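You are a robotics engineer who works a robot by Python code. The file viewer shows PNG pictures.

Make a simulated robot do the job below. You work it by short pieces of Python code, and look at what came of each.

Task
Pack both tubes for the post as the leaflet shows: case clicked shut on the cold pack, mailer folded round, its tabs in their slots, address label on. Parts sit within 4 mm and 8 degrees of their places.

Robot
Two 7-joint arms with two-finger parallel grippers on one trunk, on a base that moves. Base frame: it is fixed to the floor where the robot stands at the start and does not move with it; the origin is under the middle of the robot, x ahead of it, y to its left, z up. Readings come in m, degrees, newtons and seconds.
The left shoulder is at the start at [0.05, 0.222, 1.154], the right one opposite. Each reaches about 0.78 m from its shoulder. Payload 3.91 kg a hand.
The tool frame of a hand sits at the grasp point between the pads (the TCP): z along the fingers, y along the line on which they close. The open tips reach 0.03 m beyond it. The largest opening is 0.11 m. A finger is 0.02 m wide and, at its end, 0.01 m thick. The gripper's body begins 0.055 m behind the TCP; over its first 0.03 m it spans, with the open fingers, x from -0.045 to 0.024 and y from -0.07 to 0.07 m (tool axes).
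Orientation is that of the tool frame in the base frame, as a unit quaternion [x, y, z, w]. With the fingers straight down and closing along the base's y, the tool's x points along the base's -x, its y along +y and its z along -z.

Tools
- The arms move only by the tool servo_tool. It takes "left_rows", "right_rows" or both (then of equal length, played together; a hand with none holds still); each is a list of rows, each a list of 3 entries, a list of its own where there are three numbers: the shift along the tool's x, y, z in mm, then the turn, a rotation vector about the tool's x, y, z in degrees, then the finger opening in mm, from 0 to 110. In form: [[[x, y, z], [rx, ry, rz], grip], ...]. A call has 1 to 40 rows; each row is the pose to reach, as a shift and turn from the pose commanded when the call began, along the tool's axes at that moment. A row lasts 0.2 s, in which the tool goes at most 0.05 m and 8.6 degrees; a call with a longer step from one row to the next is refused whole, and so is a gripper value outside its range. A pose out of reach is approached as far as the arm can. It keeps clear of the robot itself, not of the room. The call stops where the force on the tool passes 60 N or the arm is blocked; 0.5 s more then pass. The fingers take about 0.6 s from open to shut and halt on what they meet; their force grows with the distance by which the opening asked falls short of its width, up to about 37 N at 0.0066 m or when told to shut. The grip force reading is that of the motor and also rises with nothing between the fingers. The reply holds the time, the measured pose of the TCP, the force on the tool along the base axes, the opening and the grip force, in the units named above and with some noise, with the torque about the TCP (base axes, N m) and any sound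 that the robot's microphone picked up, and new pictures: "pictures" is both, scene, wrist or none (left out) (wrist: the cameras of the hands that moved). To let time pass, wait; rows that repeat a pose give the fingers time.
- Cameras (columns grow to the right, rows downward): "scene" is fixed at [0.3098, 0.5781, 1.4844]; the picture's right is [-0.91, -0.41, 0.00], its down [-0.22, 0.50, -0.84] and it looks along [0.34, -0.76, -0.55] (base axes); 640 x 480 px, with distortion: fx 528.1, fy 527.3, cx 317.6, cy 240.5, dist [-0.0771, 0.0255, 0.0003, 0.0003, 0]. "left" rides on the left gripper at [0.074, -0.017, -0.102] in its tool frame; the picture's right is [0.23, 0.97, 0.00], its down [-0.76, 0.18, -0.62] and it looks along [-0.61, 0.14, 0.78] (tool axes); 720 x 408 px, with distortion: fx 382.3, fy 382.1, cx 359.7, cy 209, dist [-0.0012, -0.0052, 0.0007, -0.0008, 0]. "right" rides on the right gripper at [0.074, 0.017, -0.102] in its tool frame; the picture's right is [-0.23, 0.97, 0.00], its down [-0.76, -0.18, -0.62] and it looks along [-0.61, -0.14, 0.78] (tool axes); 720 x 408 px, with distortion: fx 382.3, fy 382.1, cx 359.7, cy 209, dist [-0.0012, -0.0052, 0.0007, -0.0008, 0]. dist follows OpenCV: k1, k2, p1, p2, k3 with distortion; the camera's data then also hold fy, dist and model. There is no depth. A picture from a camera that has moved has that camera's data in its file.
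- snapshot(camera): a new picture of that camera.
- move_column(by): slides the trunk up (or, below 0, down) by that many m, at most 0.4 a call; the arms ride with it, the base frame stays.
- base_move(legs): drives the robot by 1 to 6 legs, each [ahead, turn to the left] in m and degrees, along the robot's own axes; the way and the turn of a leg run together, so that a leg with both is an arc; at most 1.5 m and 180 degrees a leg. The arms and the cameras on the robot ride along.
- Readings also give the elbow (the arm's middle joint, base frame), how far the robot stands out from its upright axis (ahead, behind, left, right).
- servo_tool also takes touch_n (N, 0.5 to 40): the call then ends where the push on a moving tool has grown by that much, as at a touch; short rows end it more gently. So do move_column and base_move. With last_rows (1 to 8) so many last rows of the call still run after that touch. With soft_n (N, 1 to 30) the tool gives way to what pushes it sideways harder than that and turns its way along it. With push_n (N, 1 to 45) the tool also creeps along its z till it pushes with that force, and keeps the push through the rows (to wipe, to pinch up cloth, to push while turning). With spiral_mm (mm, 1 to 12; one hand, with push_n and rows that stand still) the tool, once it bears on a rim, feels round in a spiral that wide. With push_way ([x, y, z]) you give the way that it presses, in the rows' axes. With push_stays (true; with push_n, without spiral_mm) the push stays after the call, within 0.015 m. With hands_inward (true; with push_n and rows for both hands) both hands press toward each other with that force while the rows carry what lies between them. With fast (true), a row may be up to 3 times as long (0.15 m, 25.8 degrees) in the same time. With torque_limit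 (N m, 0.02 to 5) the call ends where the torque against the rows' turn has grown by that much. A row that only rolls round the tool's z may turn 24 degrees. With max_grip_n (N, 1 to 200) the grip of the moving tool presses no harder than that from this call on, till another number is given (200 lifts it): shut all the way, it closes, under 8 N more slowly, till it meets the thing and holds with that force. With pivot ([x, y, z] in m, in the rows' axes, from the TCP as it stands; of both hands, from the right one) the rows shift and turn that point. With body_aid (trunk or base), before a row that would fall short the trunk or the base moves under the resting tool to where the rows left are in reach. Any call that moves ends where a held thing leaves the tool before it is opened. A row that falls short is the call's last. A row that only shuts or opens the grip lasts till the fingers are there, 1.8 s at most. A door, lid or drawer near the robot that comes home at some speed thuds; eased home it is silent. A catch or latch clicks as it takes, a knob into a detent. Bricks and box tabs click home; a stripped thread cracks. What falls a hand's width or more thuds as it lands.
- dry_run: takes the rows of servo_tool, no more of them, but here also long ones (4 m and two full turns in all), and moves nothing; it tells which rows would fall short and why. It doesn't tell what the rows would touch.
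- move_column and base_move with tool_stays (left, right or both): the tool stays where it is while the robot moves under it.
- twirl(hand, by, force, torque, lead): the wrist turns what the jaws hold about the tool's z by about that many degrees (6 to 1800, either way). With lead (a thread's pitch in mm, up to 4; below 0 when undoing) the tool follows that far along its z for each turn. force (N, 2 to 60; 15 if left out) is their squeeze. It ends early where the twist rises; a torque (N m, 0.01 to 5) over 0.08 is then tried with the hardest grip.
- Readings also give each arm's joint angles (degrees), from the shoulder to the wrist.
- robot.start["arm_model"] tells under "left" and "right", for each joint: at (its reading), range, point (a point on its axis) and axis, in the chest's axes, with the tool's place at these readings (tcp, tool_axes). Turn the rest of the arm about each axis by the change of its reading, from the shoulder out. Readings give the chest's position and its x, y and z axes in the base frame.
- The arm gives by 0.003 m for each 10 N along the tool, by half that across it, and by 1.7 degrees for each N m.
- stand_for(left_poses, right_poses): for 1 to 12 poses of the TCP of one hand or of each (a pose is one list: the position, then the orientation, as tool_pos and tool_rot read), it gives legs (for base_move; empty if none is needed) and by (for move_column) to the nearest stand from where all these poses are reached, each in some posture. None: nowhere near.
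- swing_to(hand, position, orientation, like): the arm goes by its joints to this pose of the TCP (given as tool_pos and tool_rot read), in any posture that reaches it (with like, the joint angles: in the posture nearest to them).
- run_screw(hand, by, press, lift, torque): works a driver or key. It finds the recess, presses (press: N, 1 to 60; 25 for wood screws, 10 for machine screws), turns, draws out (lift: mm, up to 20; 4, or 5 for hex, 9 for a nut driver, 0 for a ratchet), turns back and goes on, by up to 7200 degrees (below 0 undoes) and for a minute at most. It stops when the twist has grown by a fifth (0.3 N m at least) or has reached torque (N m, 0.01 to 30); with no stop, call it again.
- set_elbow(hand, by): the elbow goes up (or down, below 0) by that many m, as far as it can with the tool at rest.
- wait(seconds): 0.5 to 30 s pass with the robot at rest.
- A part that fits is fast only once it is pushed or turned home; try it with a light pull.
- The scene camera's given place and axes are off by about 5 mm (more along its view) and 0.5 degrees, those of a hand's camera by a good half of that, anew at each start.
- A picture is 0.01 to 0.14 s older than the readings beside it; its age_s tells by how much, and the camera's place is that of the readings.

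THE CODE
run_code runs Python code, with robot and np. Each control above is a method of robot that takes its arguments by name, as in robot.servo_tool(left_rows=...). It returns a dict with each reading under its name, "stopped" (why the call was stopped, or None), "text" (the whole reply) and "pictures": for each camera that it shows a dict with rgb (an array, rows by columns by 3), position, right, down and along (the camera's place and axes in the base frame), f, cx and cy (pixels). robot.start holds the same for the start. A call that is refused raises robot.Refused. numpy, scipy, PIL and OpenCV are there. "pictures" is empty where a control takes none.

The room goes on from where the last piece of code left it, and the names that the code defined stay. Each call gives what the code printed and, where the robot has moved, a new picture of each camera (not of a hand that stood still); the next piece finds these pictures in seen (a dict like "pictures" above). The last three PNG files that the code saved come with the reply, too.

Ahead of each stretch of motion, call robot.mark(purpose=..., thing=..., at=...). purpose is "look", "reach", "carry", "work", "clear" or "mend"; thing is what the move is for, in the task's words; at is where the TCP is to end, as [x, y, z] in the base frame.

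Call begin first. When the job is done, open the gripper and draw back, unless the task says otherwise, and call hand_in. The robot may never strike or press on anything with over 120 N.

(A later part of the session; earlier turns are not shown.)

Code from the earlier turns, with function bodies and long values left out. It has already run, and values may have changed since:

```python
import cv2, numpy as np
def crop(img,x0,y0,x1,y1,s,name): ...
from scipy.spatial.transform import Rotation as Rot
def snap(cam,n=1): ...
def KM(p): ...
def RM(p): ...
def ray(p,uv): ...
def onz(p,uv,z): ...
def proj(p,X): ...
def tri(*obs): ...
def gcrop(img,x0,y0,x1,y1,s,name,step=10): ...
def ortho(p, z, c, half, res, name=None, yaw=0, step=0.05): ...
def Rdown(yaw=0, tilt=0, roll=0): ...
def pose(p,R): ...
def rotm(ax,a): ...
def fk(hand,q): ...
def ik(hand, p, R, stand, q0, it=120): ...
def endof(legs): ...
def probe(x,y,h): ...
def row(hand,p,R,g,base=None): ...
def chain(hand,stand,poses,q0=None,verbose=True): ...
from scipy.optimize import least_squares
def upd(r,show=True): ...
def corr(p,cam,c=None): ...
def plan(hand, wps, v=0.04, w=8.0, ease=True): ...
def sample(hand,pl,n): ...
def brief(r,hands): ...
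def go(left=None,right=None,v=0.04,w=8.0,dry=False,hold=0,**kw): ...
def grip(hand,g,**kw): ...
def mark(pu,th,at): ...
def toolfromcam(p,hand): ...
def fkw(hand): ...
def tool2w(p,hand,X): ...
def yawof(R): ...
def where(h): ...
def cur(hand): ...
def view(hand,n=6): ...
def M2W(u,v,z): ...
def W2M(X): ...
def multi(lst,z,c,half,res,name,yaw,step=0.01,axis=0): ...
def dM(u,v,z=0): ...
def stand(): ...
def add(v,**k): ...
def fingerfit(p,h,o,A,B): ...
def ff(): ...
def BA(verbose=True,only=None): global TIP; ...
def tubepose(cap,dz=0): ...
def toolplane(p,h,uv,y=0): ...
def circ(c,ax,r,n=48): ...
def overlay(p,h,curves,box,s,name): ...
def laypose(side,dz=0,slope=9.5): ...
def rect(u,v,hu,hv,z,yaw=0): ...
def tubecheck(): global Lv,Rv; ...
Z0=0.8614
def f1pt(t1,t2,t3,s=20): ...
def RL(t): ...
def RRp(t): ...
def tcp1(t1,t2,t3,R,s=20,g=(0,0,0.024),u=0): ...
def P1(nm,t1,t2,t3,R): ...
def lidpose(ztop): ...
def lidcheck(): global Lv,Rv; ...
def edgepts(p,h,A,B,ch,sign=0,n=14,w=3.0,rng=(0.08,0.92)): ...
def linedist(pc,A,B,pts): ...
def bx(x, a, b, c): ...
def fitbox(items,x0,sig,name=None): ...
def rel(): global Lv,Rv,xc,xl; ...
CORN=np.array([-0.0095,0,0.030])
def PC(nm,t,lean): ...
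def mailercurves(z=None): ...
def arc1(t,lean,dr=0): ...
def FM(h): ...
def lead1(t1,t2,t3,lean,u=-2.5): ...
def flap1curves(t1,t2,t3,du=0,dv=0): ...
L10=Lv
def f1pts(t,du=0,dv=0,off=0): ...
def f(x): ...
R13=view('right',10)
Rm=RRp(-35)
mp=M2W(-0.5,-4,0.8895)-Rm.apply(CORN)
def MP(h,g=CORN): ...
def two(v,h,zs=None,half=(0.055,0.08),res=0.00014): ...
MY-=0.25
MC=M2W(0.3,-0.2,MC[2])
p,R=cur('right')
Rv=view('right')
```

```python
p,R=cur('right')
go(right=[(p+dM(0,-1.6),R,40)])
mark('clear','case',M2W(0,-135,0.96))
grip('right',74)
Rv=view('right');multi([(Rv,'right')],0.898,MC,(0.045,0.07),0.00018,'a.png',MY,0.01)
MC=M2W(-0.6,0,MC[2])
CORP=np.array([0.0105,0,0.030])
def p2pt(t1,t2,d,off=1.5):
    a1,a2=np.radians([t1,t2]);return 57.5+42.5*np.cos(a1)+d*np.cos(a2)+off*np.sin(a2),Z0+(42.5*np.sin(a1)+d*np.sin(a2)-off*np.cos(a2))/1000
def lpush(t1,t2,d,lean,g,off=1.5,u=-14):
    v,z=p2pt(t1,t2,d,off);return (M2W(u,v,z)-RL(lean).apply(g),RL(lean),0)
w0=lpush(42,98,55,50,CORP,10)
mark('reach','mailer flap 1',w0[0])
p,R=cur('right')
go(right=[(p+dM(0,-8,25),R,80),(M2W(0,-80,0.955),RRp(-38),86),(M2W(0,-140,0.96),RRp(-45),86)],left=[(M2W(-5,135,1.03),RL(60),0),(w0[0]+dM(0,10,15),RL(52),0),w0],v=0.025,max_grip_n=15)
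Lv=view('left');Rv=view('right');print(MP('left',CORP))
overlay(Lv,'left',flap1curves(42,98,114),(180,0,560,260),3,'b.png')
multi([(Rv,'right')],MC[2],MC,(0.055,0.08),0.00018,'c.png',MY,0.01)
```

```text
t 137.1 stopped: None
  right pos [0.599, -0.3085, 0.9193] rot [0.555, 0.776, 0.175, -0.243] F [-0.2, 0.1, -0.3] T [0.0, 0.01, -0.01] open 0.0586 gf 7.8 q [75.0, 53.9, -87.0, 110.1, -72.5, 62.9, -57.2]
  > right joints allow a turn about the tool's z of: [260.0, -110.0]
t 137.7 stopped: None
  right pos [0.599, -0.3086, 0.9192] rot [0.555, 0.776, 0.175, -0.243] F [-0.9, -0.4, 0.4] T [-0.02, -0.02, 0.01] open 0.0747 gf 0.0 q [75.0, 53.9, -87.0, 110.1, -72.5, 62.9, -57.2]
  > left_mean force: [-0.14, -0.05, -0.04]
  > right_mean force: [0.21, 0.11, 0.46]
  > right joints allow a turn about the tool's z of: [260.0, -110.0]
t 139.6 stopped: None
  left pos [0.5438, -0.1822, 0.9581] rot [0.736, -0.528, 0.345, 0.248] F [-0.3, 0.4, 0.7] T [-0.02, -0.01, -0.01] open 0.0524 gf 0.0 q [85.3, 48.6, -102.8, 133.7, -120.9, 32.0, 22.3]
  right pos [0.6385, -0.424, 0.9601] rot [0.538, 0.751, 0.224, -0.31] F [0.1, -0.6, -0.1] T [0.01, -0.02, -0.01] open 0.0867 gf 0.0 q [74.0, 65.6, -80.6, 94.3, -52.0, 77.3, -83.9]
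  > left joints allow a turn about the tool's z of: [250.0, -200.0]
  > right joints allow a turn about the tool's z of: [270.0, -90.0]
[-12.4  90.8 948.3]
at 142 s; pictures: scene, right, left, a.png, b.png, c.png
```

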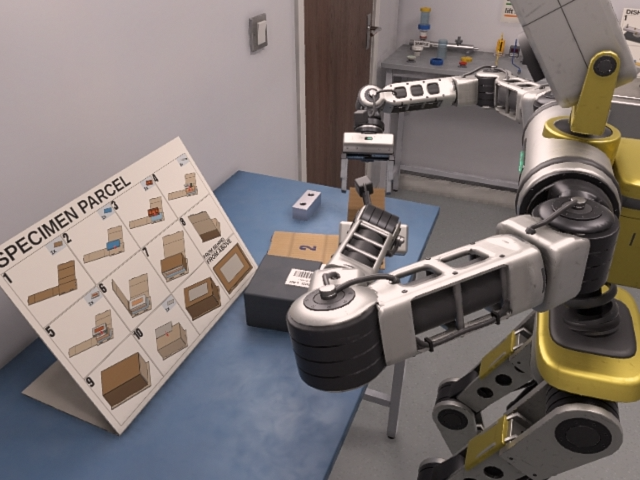

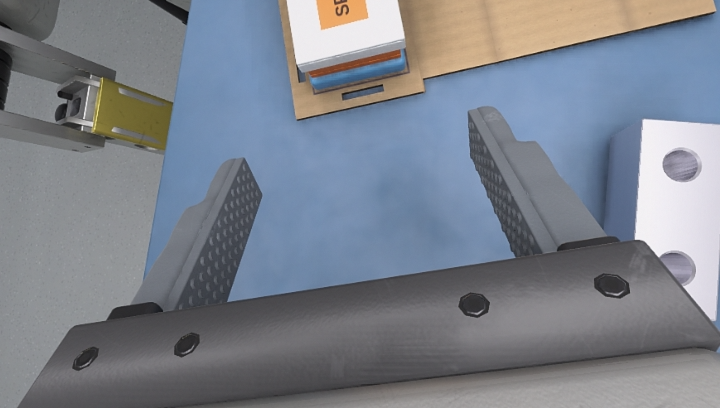

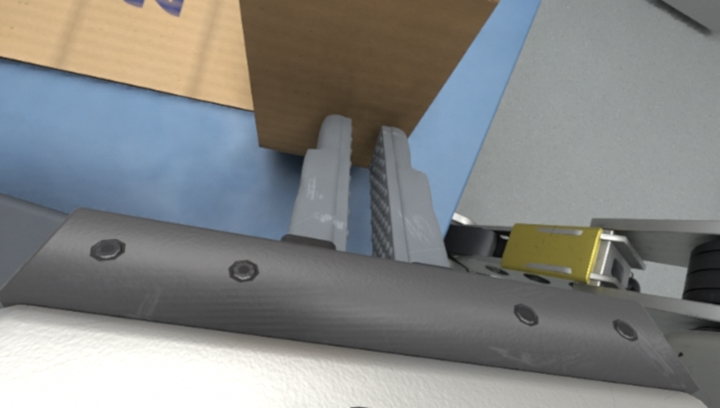

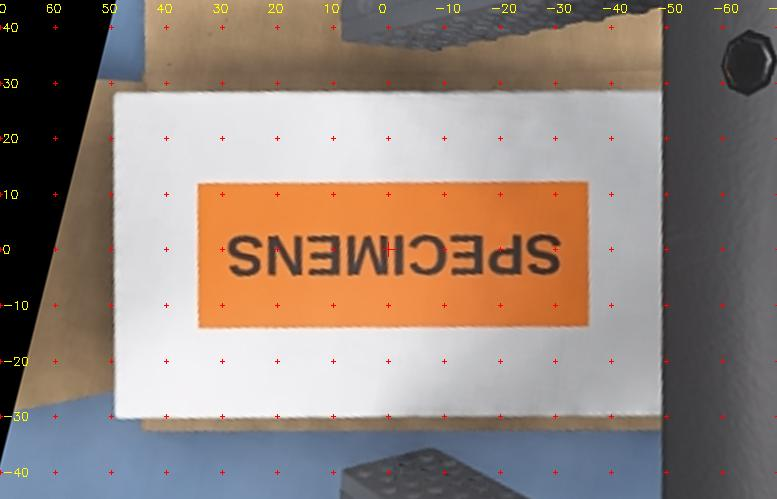

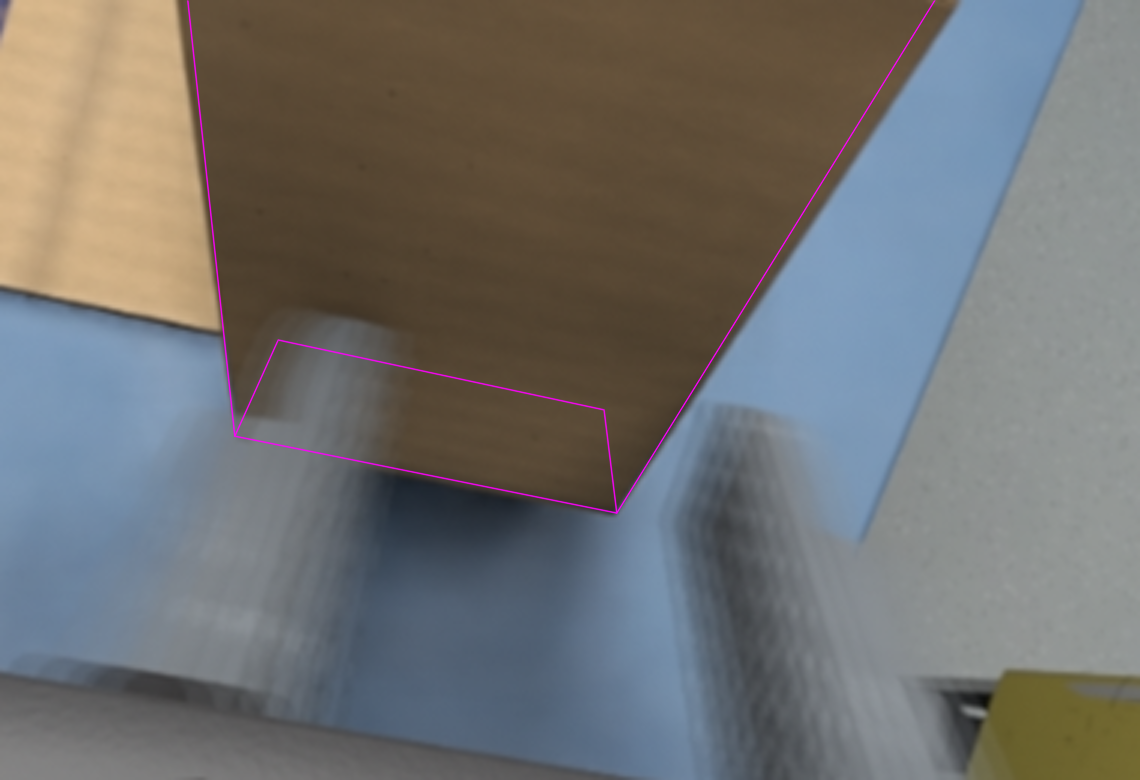

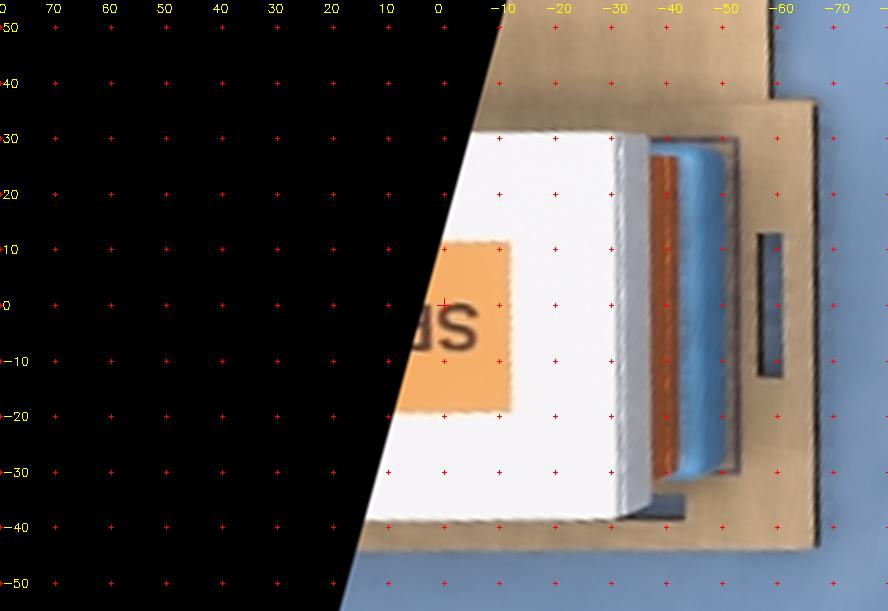

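```python
upd(robot.wait(seconds=0.5),False)
wps=[lpush(42,95,59,50,CORP,u=-12.5),lpush(50,109,59,50,CORP,u=-12.5),lpush(58,123,59,50,CORP,u=-12.5),lpush(68,140,59,50,CORP,u=-12.5),lpush(75,152,39,53,CORN,u=-12.5),lpush(82,165,39,58,CORN,u=-12.5),lpush(88,176,39,62,CORN,u=-12.5)]
mark('work','mailer flap 1',wps[-1][0])
go(left=wps,v=0.012,hold=2);print(MP('left'),p2pt(88,176,39),FM('left'))
Lv=view('left');Rv=view('right')
overlay(Lv,'left',flap1curves(88,176,192)+mailercurves()[:2],(100,0,560,260),3,'a.png')
overlay(Rv,'right',flap1curves(88,176,192)+mailercurves()[:2],(200,0,560,200),3,'b.png')
```

```text
t 144.7 stopped: None
  left pos [0.5687, -0.2574, 0.9288] rot [0.698, -0.499, 0.418, 0.3] F [0.7, 0.2, 0.4] T [-0.03, -0.02, -0.02] open 0.0 gf 28.6 q [67.6, 35.9, -95.5, 121.9, -143.9, 25.7, 32.7]
  > left_mean force: [0.16, -0.13, 0.76]
  > right_mean force: [-0.04, 0.53, -0.11]
  > left joints allow a turn about the tool's z of: [230.0, -200.0]
[-12.4  20.3 906.2] (np.float64(20.182865360339342), np.float64(0.9080909586997222)) [ 0.11 -0.17  0.76]
at 145 s; pictures: scene, left, a.png, b.png
```

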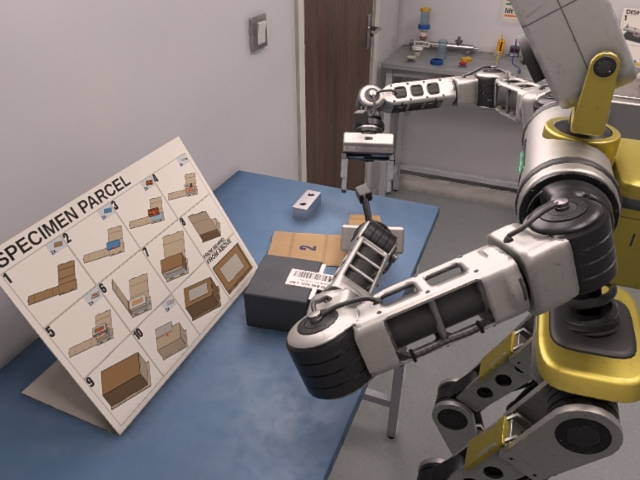

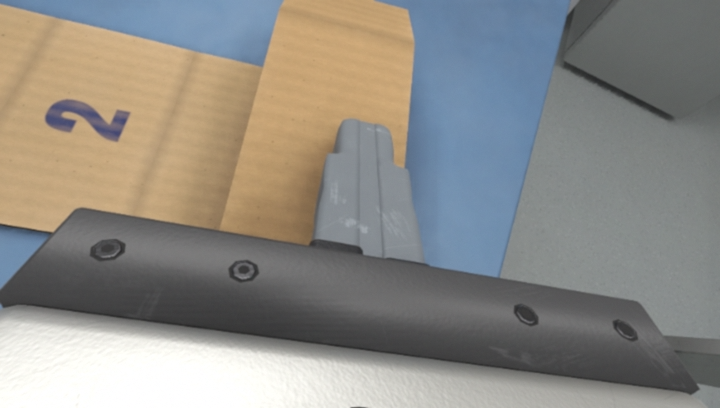

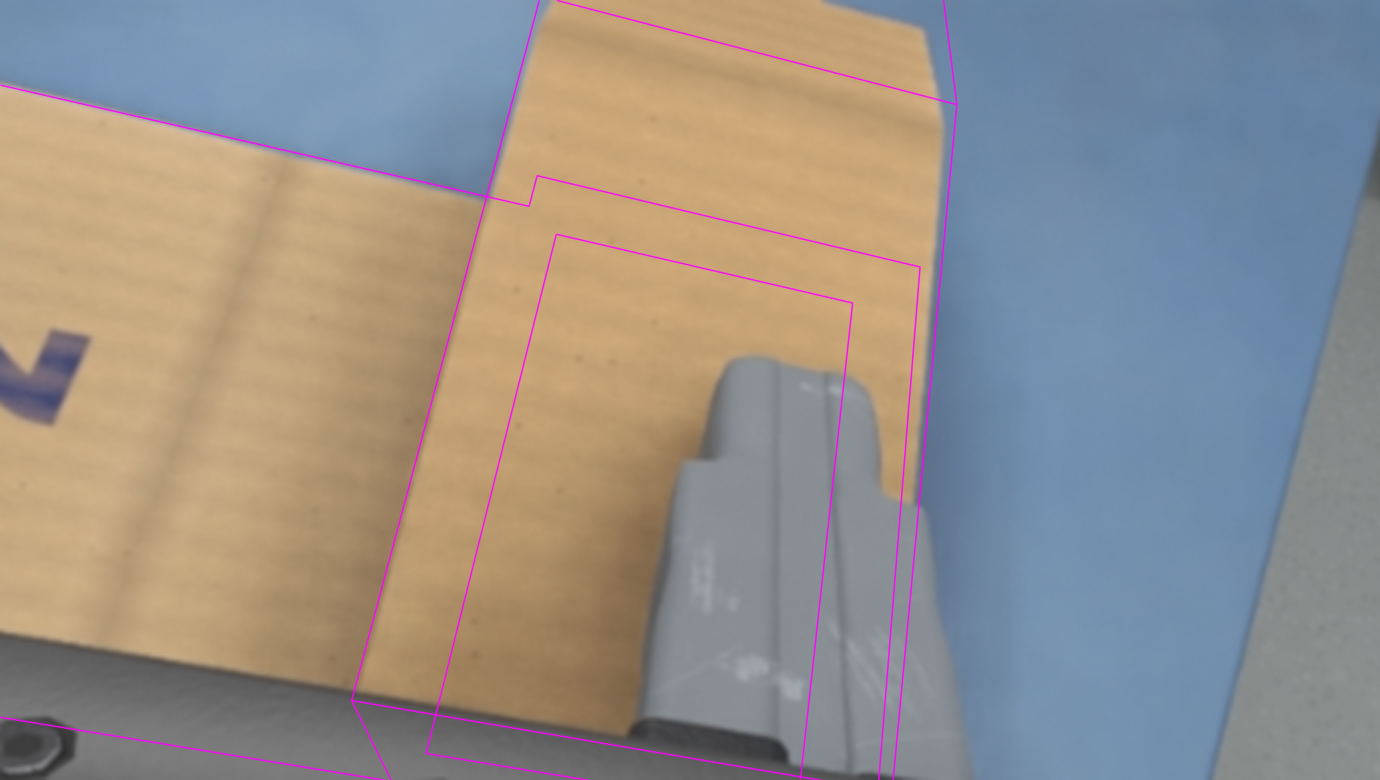

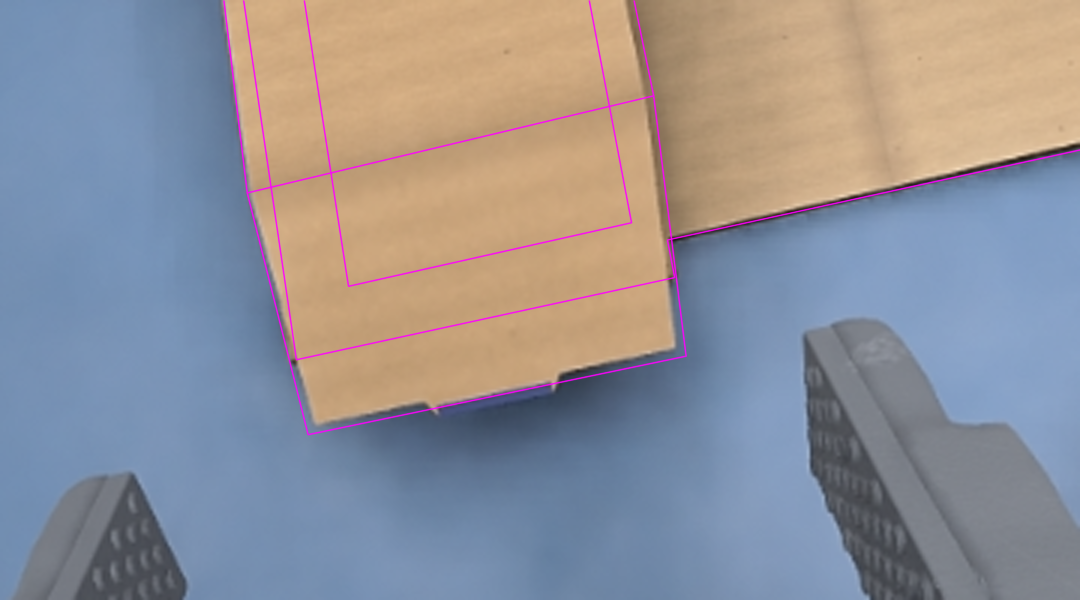

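```python
pl,pr=corr(Lv,'left'),corr(Rv,'right')
X,e=tri((pl,(407.3,9)),(pr,(304.7,141.3)));print(W2M(X),e)
def f(x):
    X=f1pts(x[:3],x[3],0,1.5)
    return np.r_[(proj(pl,[X[2,0],X[2,1],X[3,1]])-[(280,7),(414.3,42.3),(407.3,9)]).ravel(),(proj(pr,X[3])-[(424.7,115.3),(304.7,141.3)]).ravel()]
s=least_squares(f,[88,178,200,0]);print(s.x,s.fun.round(1));print([W2M(x) for x in f1pts(s.x[:3],s.x[3]).mean(1)])
t0=s.x[:3].copy()
g3=np.array([0.0005,0,0.020])
def r3(t1,t2,t3,lean,g=40,u=0,dz=0,s=22):
    v,z=f1pt(t1,t2,t3,s);return (M2W(u,v,z+dz)-RRp(lean).apply(g3),RRp(lean),g)
l0=270-t0[2]-62;print(l0)
go(right=[r3(*t0,l0-10,84,dz=0.035),r3(*t0,l0,84),r3(90,176,235,l0-35),r3(90,178,270,-62)],dry=True)
```

```text
[-31.8 -92.2 896.1] [0.5, 0.5]
[ 83.6455 177.963  198.5107  -0.118 ] [-1.1  0.3  1.7  0.2  1.1  0.2  1.1  0.6  0.7 -0.3]
[array([ -0.1,  57.5, 861.4]), array([ -0.1,  62.2, 903.6]), array([ -0.1, -52.7, 907.7]), array([ -0.1, -91.6, 894.7])]
9.489341696539526
DRY 17 every row is in reach
at 145 s; pictures: scene
```

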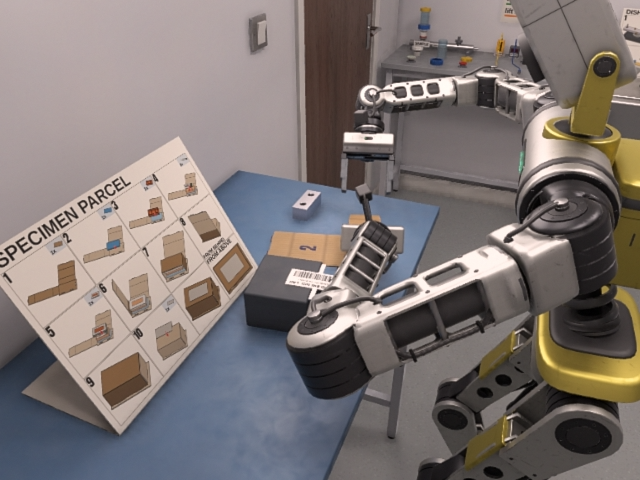

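```python
l0=12
mark('reach','mailer flap 1',r3(*t0,l0)[0])
go(right=[r3(*t0,l0-12,84,dz=0.03),r3(*t0,l0,82,dz=0.008),r3(*t0,l0,80)],max_grip_n=200)
print(MP('right',g3),f1pt(*t0,22));where('right')
Rv=view('right');overlay(Rv,'right',flap1curves(*t0),(200,0,560,260),3,'b.png')
```

```text
t 147.2 stopped: None
  right pos [0.6159, -0.3609, 0.9205] rot [0.58, 0.808, -0.062, 0.086] F [-0.1, -0.2, 0.0] T [-0.01, -0.03, 0.0] open 0.0798 gf 0.0 q [88.4, 41.3, -97.6, 115.1, -100.9, 93.1, -30.7]
  > right joints allow a turn about the tool's z of: [210.0, -140.0]
[ -1.9 -76.1 902.1] (np.float64(-73.58527583891416), np.float64(0.9007420555873313))
  cam-derived right [ 0.6158 -0.3618  0.9218] yaw -71.3 z-axis [ 0.0659 -0.1996 -0.9777]
at 147 s; pictures: scene, right, b.png
```

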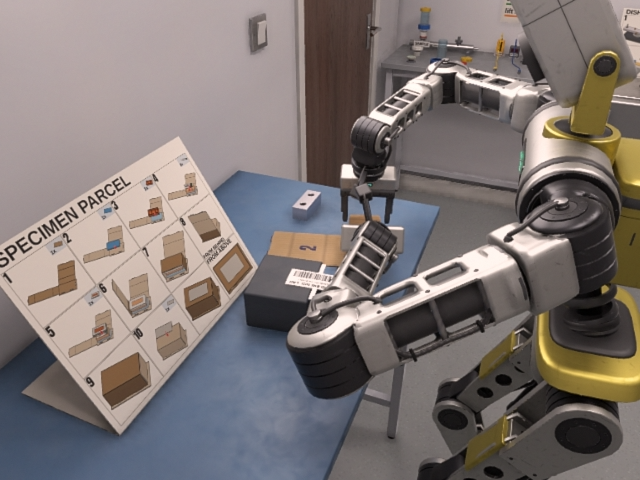

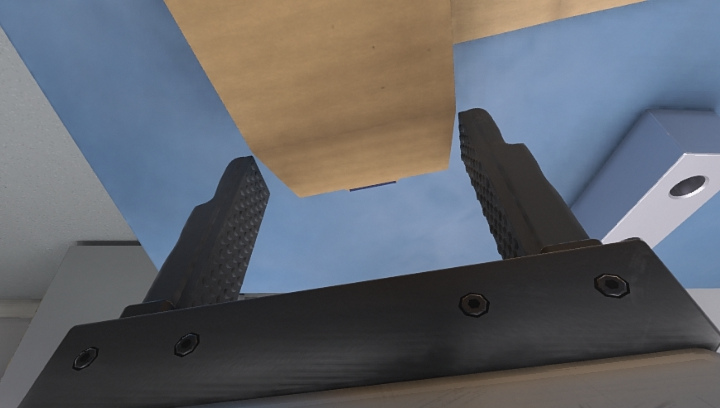

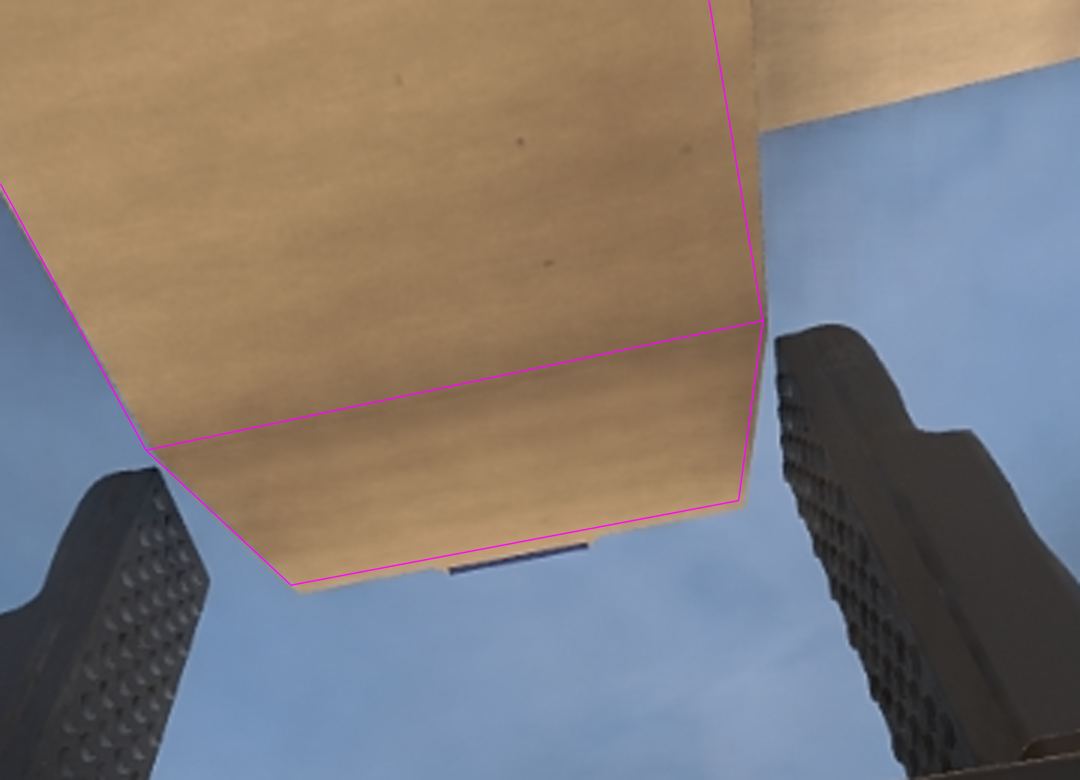

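```python
p,R=cur('right')
go(right=[(p+dM(1.9,1.5,-1),R,70)],max_grip_n=30)
grip('right',45)
p,R=cur('right');print(MP('right',g3))
# crease C and panel direction in the hand
vC,zC=f1pt(*t0,0);uH=MP('right',g3)[0];gCr=R.inv().apply(M2W(uH,vC,zC)-p);R3g=R
def hand3(vC,zC,t3,u=None):
    Rr=Rot.from_rotvec(dM(1000,0)*np.radians(t3-t0[2]))*R3g
    return (M2W(uH if u is None else u,vC,zC)-Rr.apply(gCr),Rr,45)
wps=[hand3(-53.5,0.910,210),hand3(-54.5,0.912,225),hand3(-55.5,0.913,240),hand3(-56.5,0.913,255),hand3(-57.5,0.912,268)]
mark('work','mailer flap 1',wps[-1][0])
pl_,Rl_=cur('left')
go(right=wps,left=[(pl_+dM(0,-1,10),Rl_,0),(pl_+dM(0,5,30),Rl_,0)],w=6,hold=2)
print(MP('right',gCr),FM('right'))
Lv=view('left');Rv=view('right')
overlay(Lv,'left',flap1curves(90,176,268)+mailercurves()[:2],(100,0,560,260),3,'a.png')
overlay(Rv,'right',flap1curves(90,176,268)+mailercurves()[1:3],(220,60,500,240),5,'b.png')
```

```text
t 147.9 stopped: None
  right pos [0.6167, -0.358, 0.9214] rot [0.58, 0.808, -0.062, 0.086] F [0.3, 0.4, 0.2] T [-0.01, 0.0, 0.0] open 0.0716 gf 0.0 q [88.3, 40.5, -97.6, 114.3, -100.9, 93.0, -30.7]
  > right joints allow a turn about the tool's z of: [210.0, -140.0]
t 148.6 stopped: None
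  right pos [0.6165, -0.358, 0.9214] rot [0.58, 0.808, -0.062, 0.086] F [-0.4, 0.7, 0.5] T [-0.01, -0.02, 0.0] open 0.0647 gf 29.5 q [88.3, 40.6, -97.6, 114.4, -100.9, 93.0, -30.7]
  > left_mean force: [0.11, 0.07, 0.56]
  > right_mean force: [-0.4, -0.07, -0.01]
  > right joints allow a turn about the tool's z of: [210.0, -140.0]
[  0.3 -73.9 901.5]
t 151.7 stopped: None
  left pos [0.5701, -0.2514, 0.959] rot [0.698, -0.498, 0.419, 0.299] F [-0.1, -0.2, -0.3] T [-0.01, 0.03, 0.0] open 0.0 gf 28.9 q [72.1, 37.3, -94.5, 124.9, -138.6, 27.5, 32.3]
  right pos [0.6192, -0.3634, 0.9005] rot [0.509, 0.713, 0.279, -0.393] F [0.4, 0.8, -0.1] T [-0.03, 0.04, 0.0] open 0.0647 gf 28.7 q [61.2, 59.4, -79.8, 92.5, -44.9, 67.2, -92.5]
  > left_mean force: [0.02, -0.03, -0.02]
  > right_mean force: [0.73, 0.29, -0.14]
  > left joints allow a turn about the tool's z of: [240.0, -200.0]
  > right joints allow a turn about the tool's z of: [290.0, -80.0]
[  1.8 -57.7 912.1] [ 0.78  0.04 -0.14]
at 152 s; pictures: scene, right, left, a.png, b.png
```

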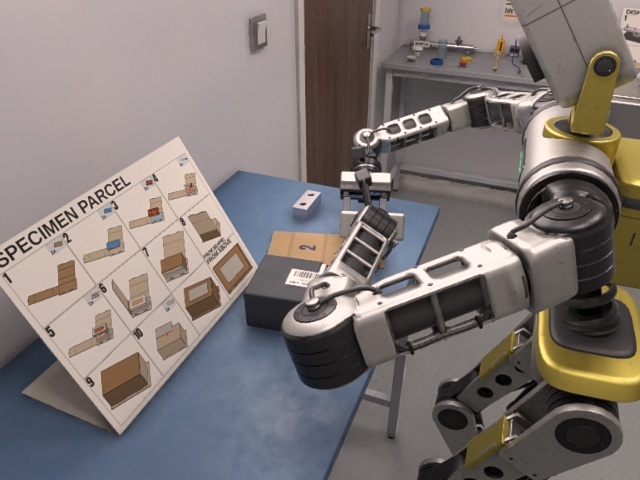

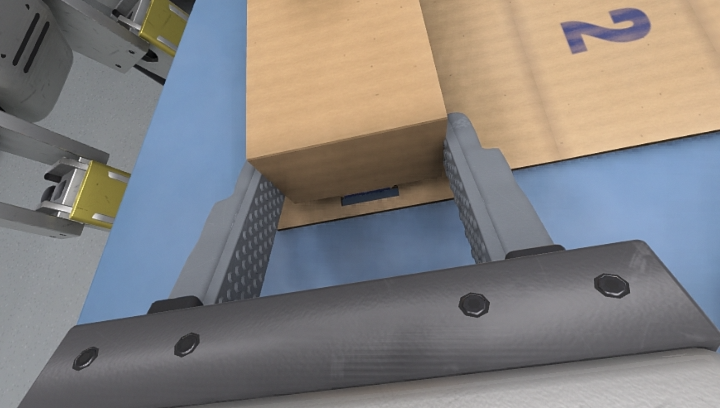

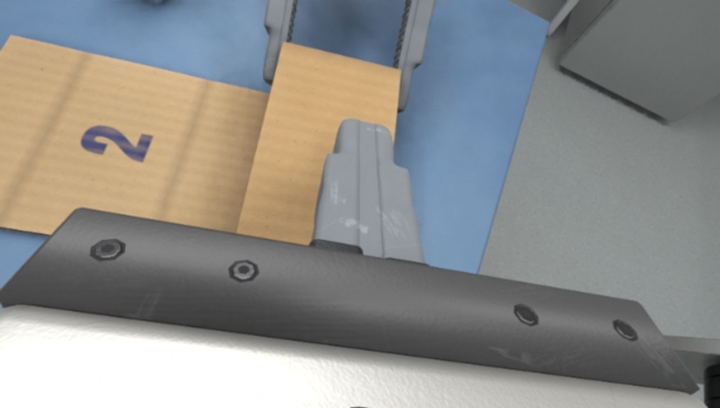

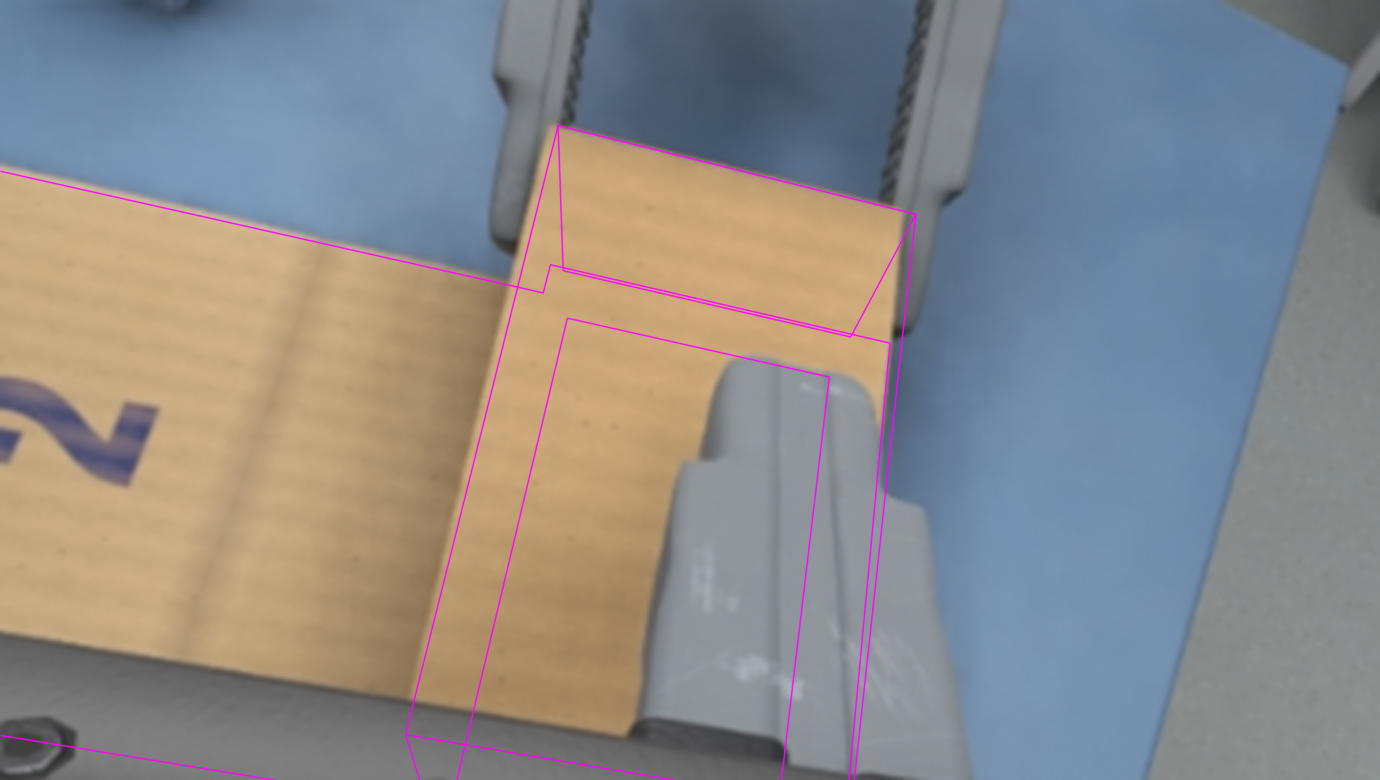

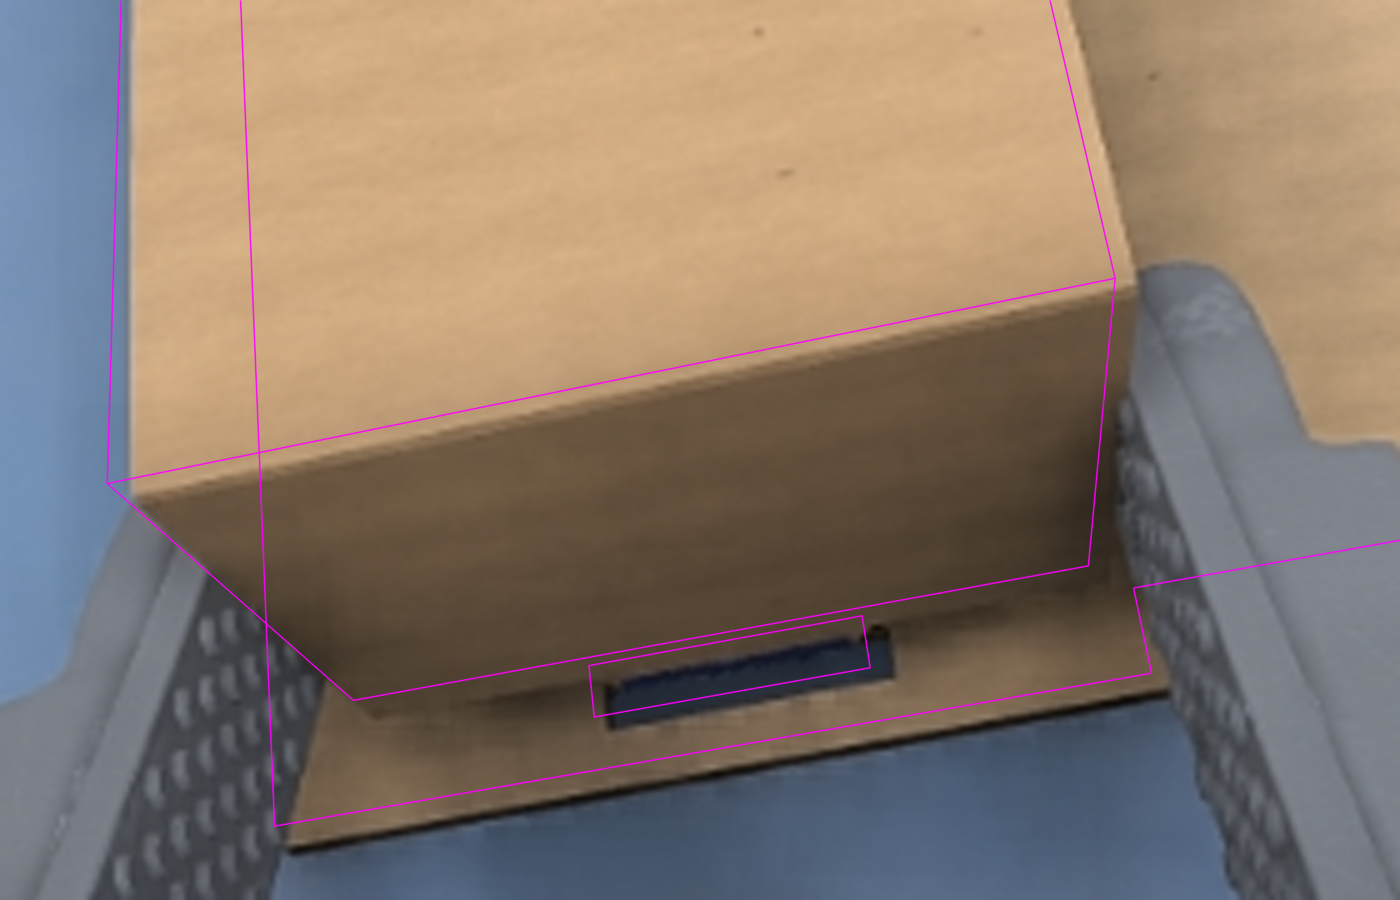

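```python
Rv=view('right',12);pr=corr(Rv,'right')
im=np.clip((Rv['rgb']/255.)**0.55*255,0,255).astype(np.uint8)
gcrop(im,280,160,460,235,8,'a.png',10)
print('slot outer',W2M(onz(pr,(341.3,205.3),MC[2])),W2M(onz(pr,(398.3,194.8),MC[2])),'inner',W2M(onz(pr,(397,184.5),MC[2])))
for z in[0.866,0.869,0.872]: print(z,'tab',W2M(onz(pr,(367.5,193.1),z)),'corners',W2M(onz(pr,(294.5,202.8),z)),W2M(onz(pr,(441,175.5),z)))
print(W2M(pr['position']))
```

```text
slot outer [-11.2 -62.4 862.9] [ 14.5 -62.3 862.9] inner [ 14.6 -57.4 862.9]
0.866 tab [  1.5 -60.2 866. ] corners [-31.8 -58.5 866. ] [ 33.7 -58.2 866. ]
0.869 tab [  1.9 -61.4 869. ] corners [-30.8 -59.8 869. ] [ 33.5 -59.4 869. ]
0.872 tab [  2.3 -62.6 872. ] corners [-29.7 -61.  872. ] [ 33.2 -60.7 872. ]
[  20.6 -122.3 1019.4]
at 152 s; pictures: a.png
```

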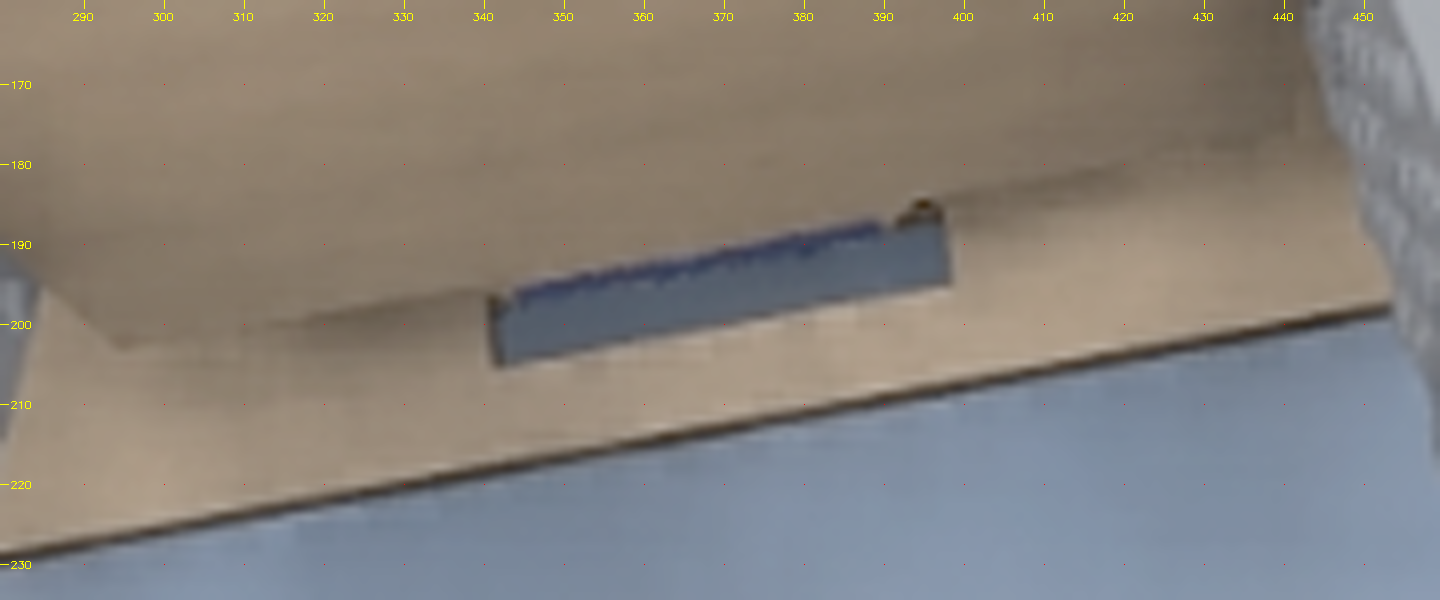

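```python
p,R=cur('right')
mark('work','mailer tab',p+dM(0,0,-8))
go(right=[(p+dM(0,-0.2,-13),R,45)],v=0.0015,touch_n=7)
print(MP('right',gCr))
Rv=view('right',8);im=np.clip((Rv['rgb']/255.)**0.55*255,0,255).astype(np.uint8)
gcrop(im,280,150,460,235,8,'a.png',10)
```

```text
t 153.7 stopped: stopped in row 7 (right hand): the force on the tool changed by as much as was asked; the commanded pose now lies on the row's line, as far along as the tool got
  right pos [0.6193, -0.3627, 0.8949] rot [0.509, 0.713, 0.28, -0.393] F [-0.7, 0.5, -0.1] T [-0.01, 0.02, 0.0] open 0.0647 gf 29.0 q [60.5, 59.0, -79.8, 91.9, -45.0, 67.1, -93.2]
  > right joints allow a turn about the tool's z of: [290.0, -80.0]
  > stopped in row 7 (right hand): the force on the tool changed by as much as was asked; the commanded pose now lies on the row's line, as far along as the tool got
[  1.8 -57.  906.5]
at 154 s; pictures: scene, right, a.png
```

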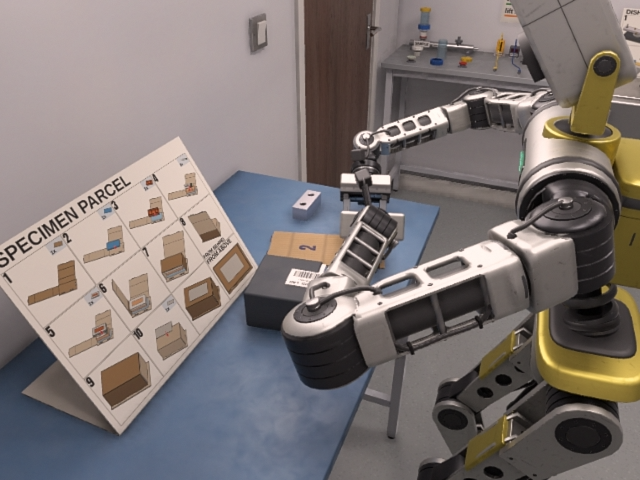

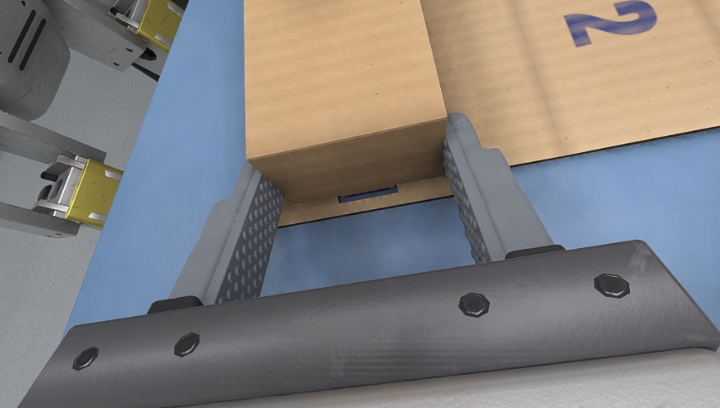

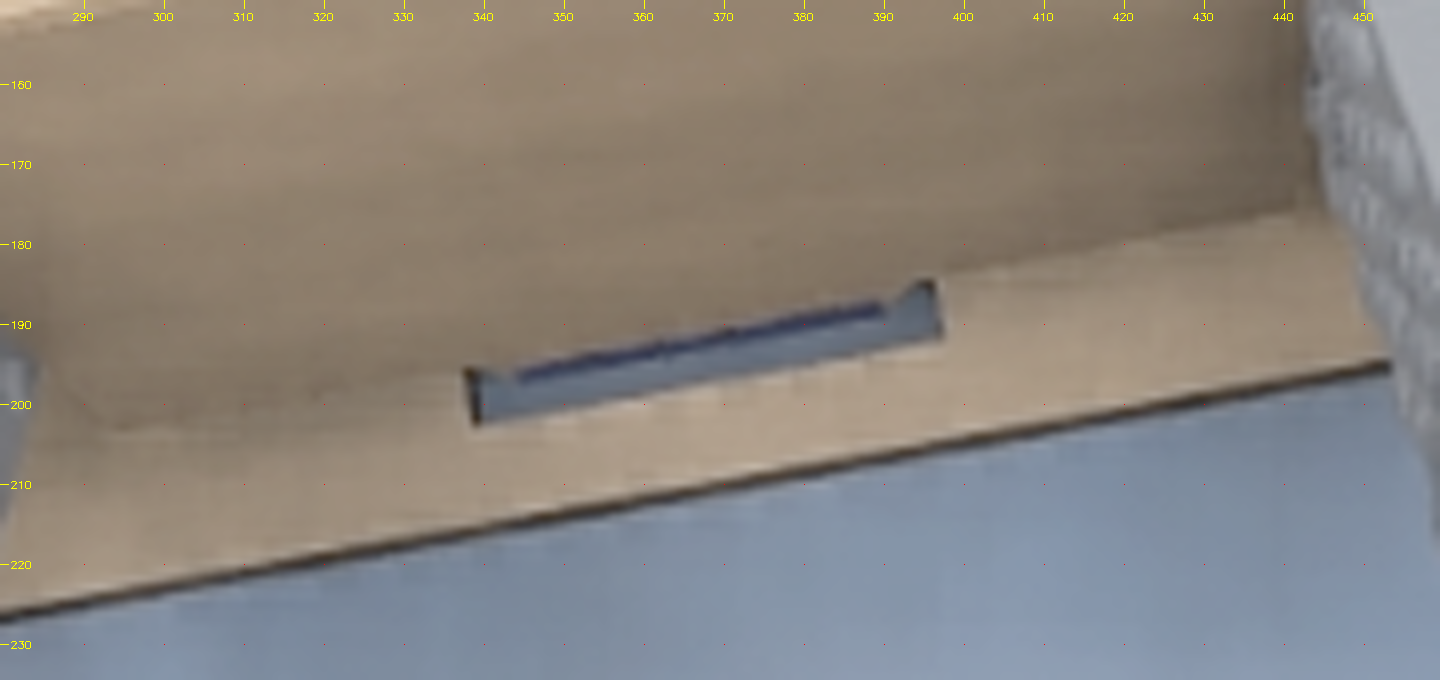

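```python
pr=corr(Rv,'right')
print('slot outer',W2M(onz(pr,(338.8,202.8),MC[2])),W2M(onz(pr,(397.4,191.7),MC[2])))
for z in[0.8605,0.863,0.866]: print(z,'tab',W2M(onz(pr,(367.5,193.1),z)),'corners',W2M(onz(pr,(293.5,203),z)),W2M(onz(pr,(441,175.8),z)))
```

```text
slot outer [-11.2 -62.5 862.9] [ 14.4 -62.3 862.9]
0.8605 tab [  1.4 -59.5 860.5] corners [-32.3 -57.8 860.5] [ 33.6 -57.7 860.5]
0.863 tab [  1.7 -60.5 863. ] corners [-31.5 -58.9 863. ] [ 33.4 -58.7 863. ]
0.866 tab [  2.1 -61.7 866. ] corners [-30.4 -60.1 866. ] [ 33.1 -60.  866. ]
at 154 s; pictures: none, as the robot has not moved
```

```python
p,R=cur('right')
go(right=[(p+dM(0,-1.2,0.8),R,45),(p+dM(0,-1.2,-8),R,45)],v=0.001,touch_n=8)
print(MP('right',gCr))
def tabview():
    global Rv
    Rv=view('right',8);im=np.clip((Rv['rgb']/255.)**0.55*255,0,255).astype(np.uint8)
    gcrop(im,280,150,460,235,8,'a.png',10)
tabview()
```

```text
t 156.3 stopped: stopped in row 11 (right hand): the force on the tool changed by as much as was asked; the commanded pose now lies on the row's line, as far along as the tool got
  right pos [0.6207, -0.3648, 0.8915] rot [0.509, 0.712, 0.28, -0.394] F [0.3, -0.6, 1.3] T [0.08, 0.01, 0.0] open 0.0647 gf 29.1 q [60.0, 58.9, -79.6, 91.2, -44.8, 67.5, -93.9]
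  > right joints allow a turn about the tool's z of: [290.0, -80.0]
  > heard: click
  > stopped in row 11 (right hand): the force on the tool changed by as much as was asked; the commanded pose now lies on the row's line, as far along as the tool got
[  2.1 -59.3 903.3]
at 156 s; pictures: scene, a.png
```

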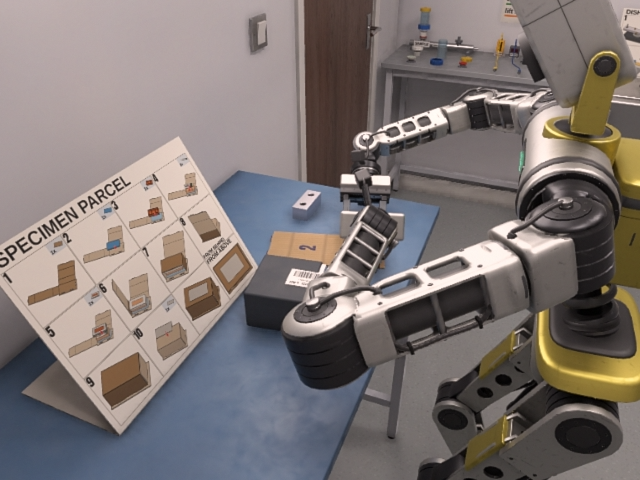

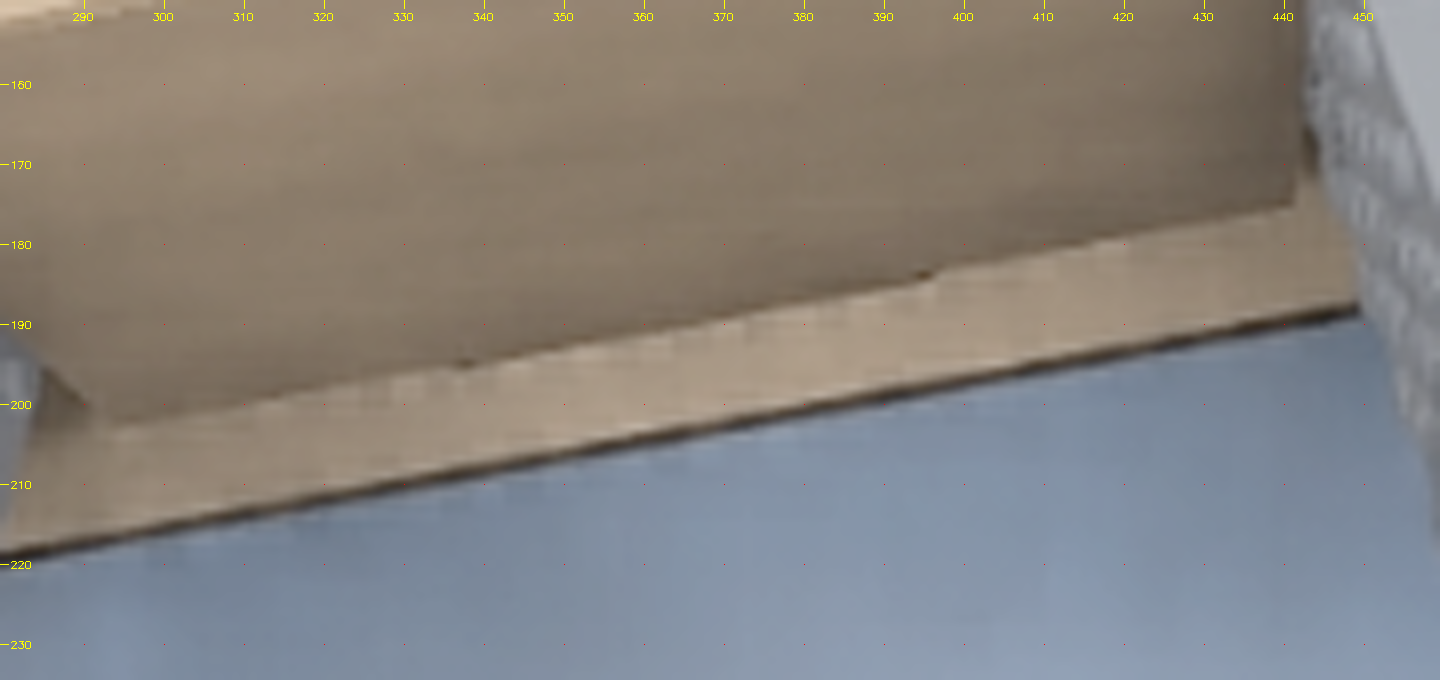

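```python
mark('clear','mailer flap 1',cur('right')[0])
grip('right',88)
Rv=view('right',8);Lv=view('left',8)
multi([(Rv,'right'),(Lv,'left')],MC[2],M2W(75,0,0),(0.135,0.08),0.00025,'a.png',MY,0.01,1)
multi([(Rv,'right')],0.905,MC,(0.05,0.08),0.00018,'b.png',MY,0.01)
```

```text
t 156.9 stopped: None
  right pos [0.6191, -0.365, 0.8913] rot [0.509, 0.712, 0.28, -0.394] F [0.8, 0.3, 0.6] T [0.0, -0.02, 0.0] open 0.0877 gf 0.1 q [59.9, 58.7, -79.6, 91.2, -44.9, 67.3, -93.9]
  > left_mean force: [-0.17, 0.0, -0.06]
  > right_mean force: [0.12, -0.07, 0.47]
  > right joints allow a turn about the tool's z of: [290.0, -80.0]
at 157 s; pictures: scene, right, a.png, b.png
```

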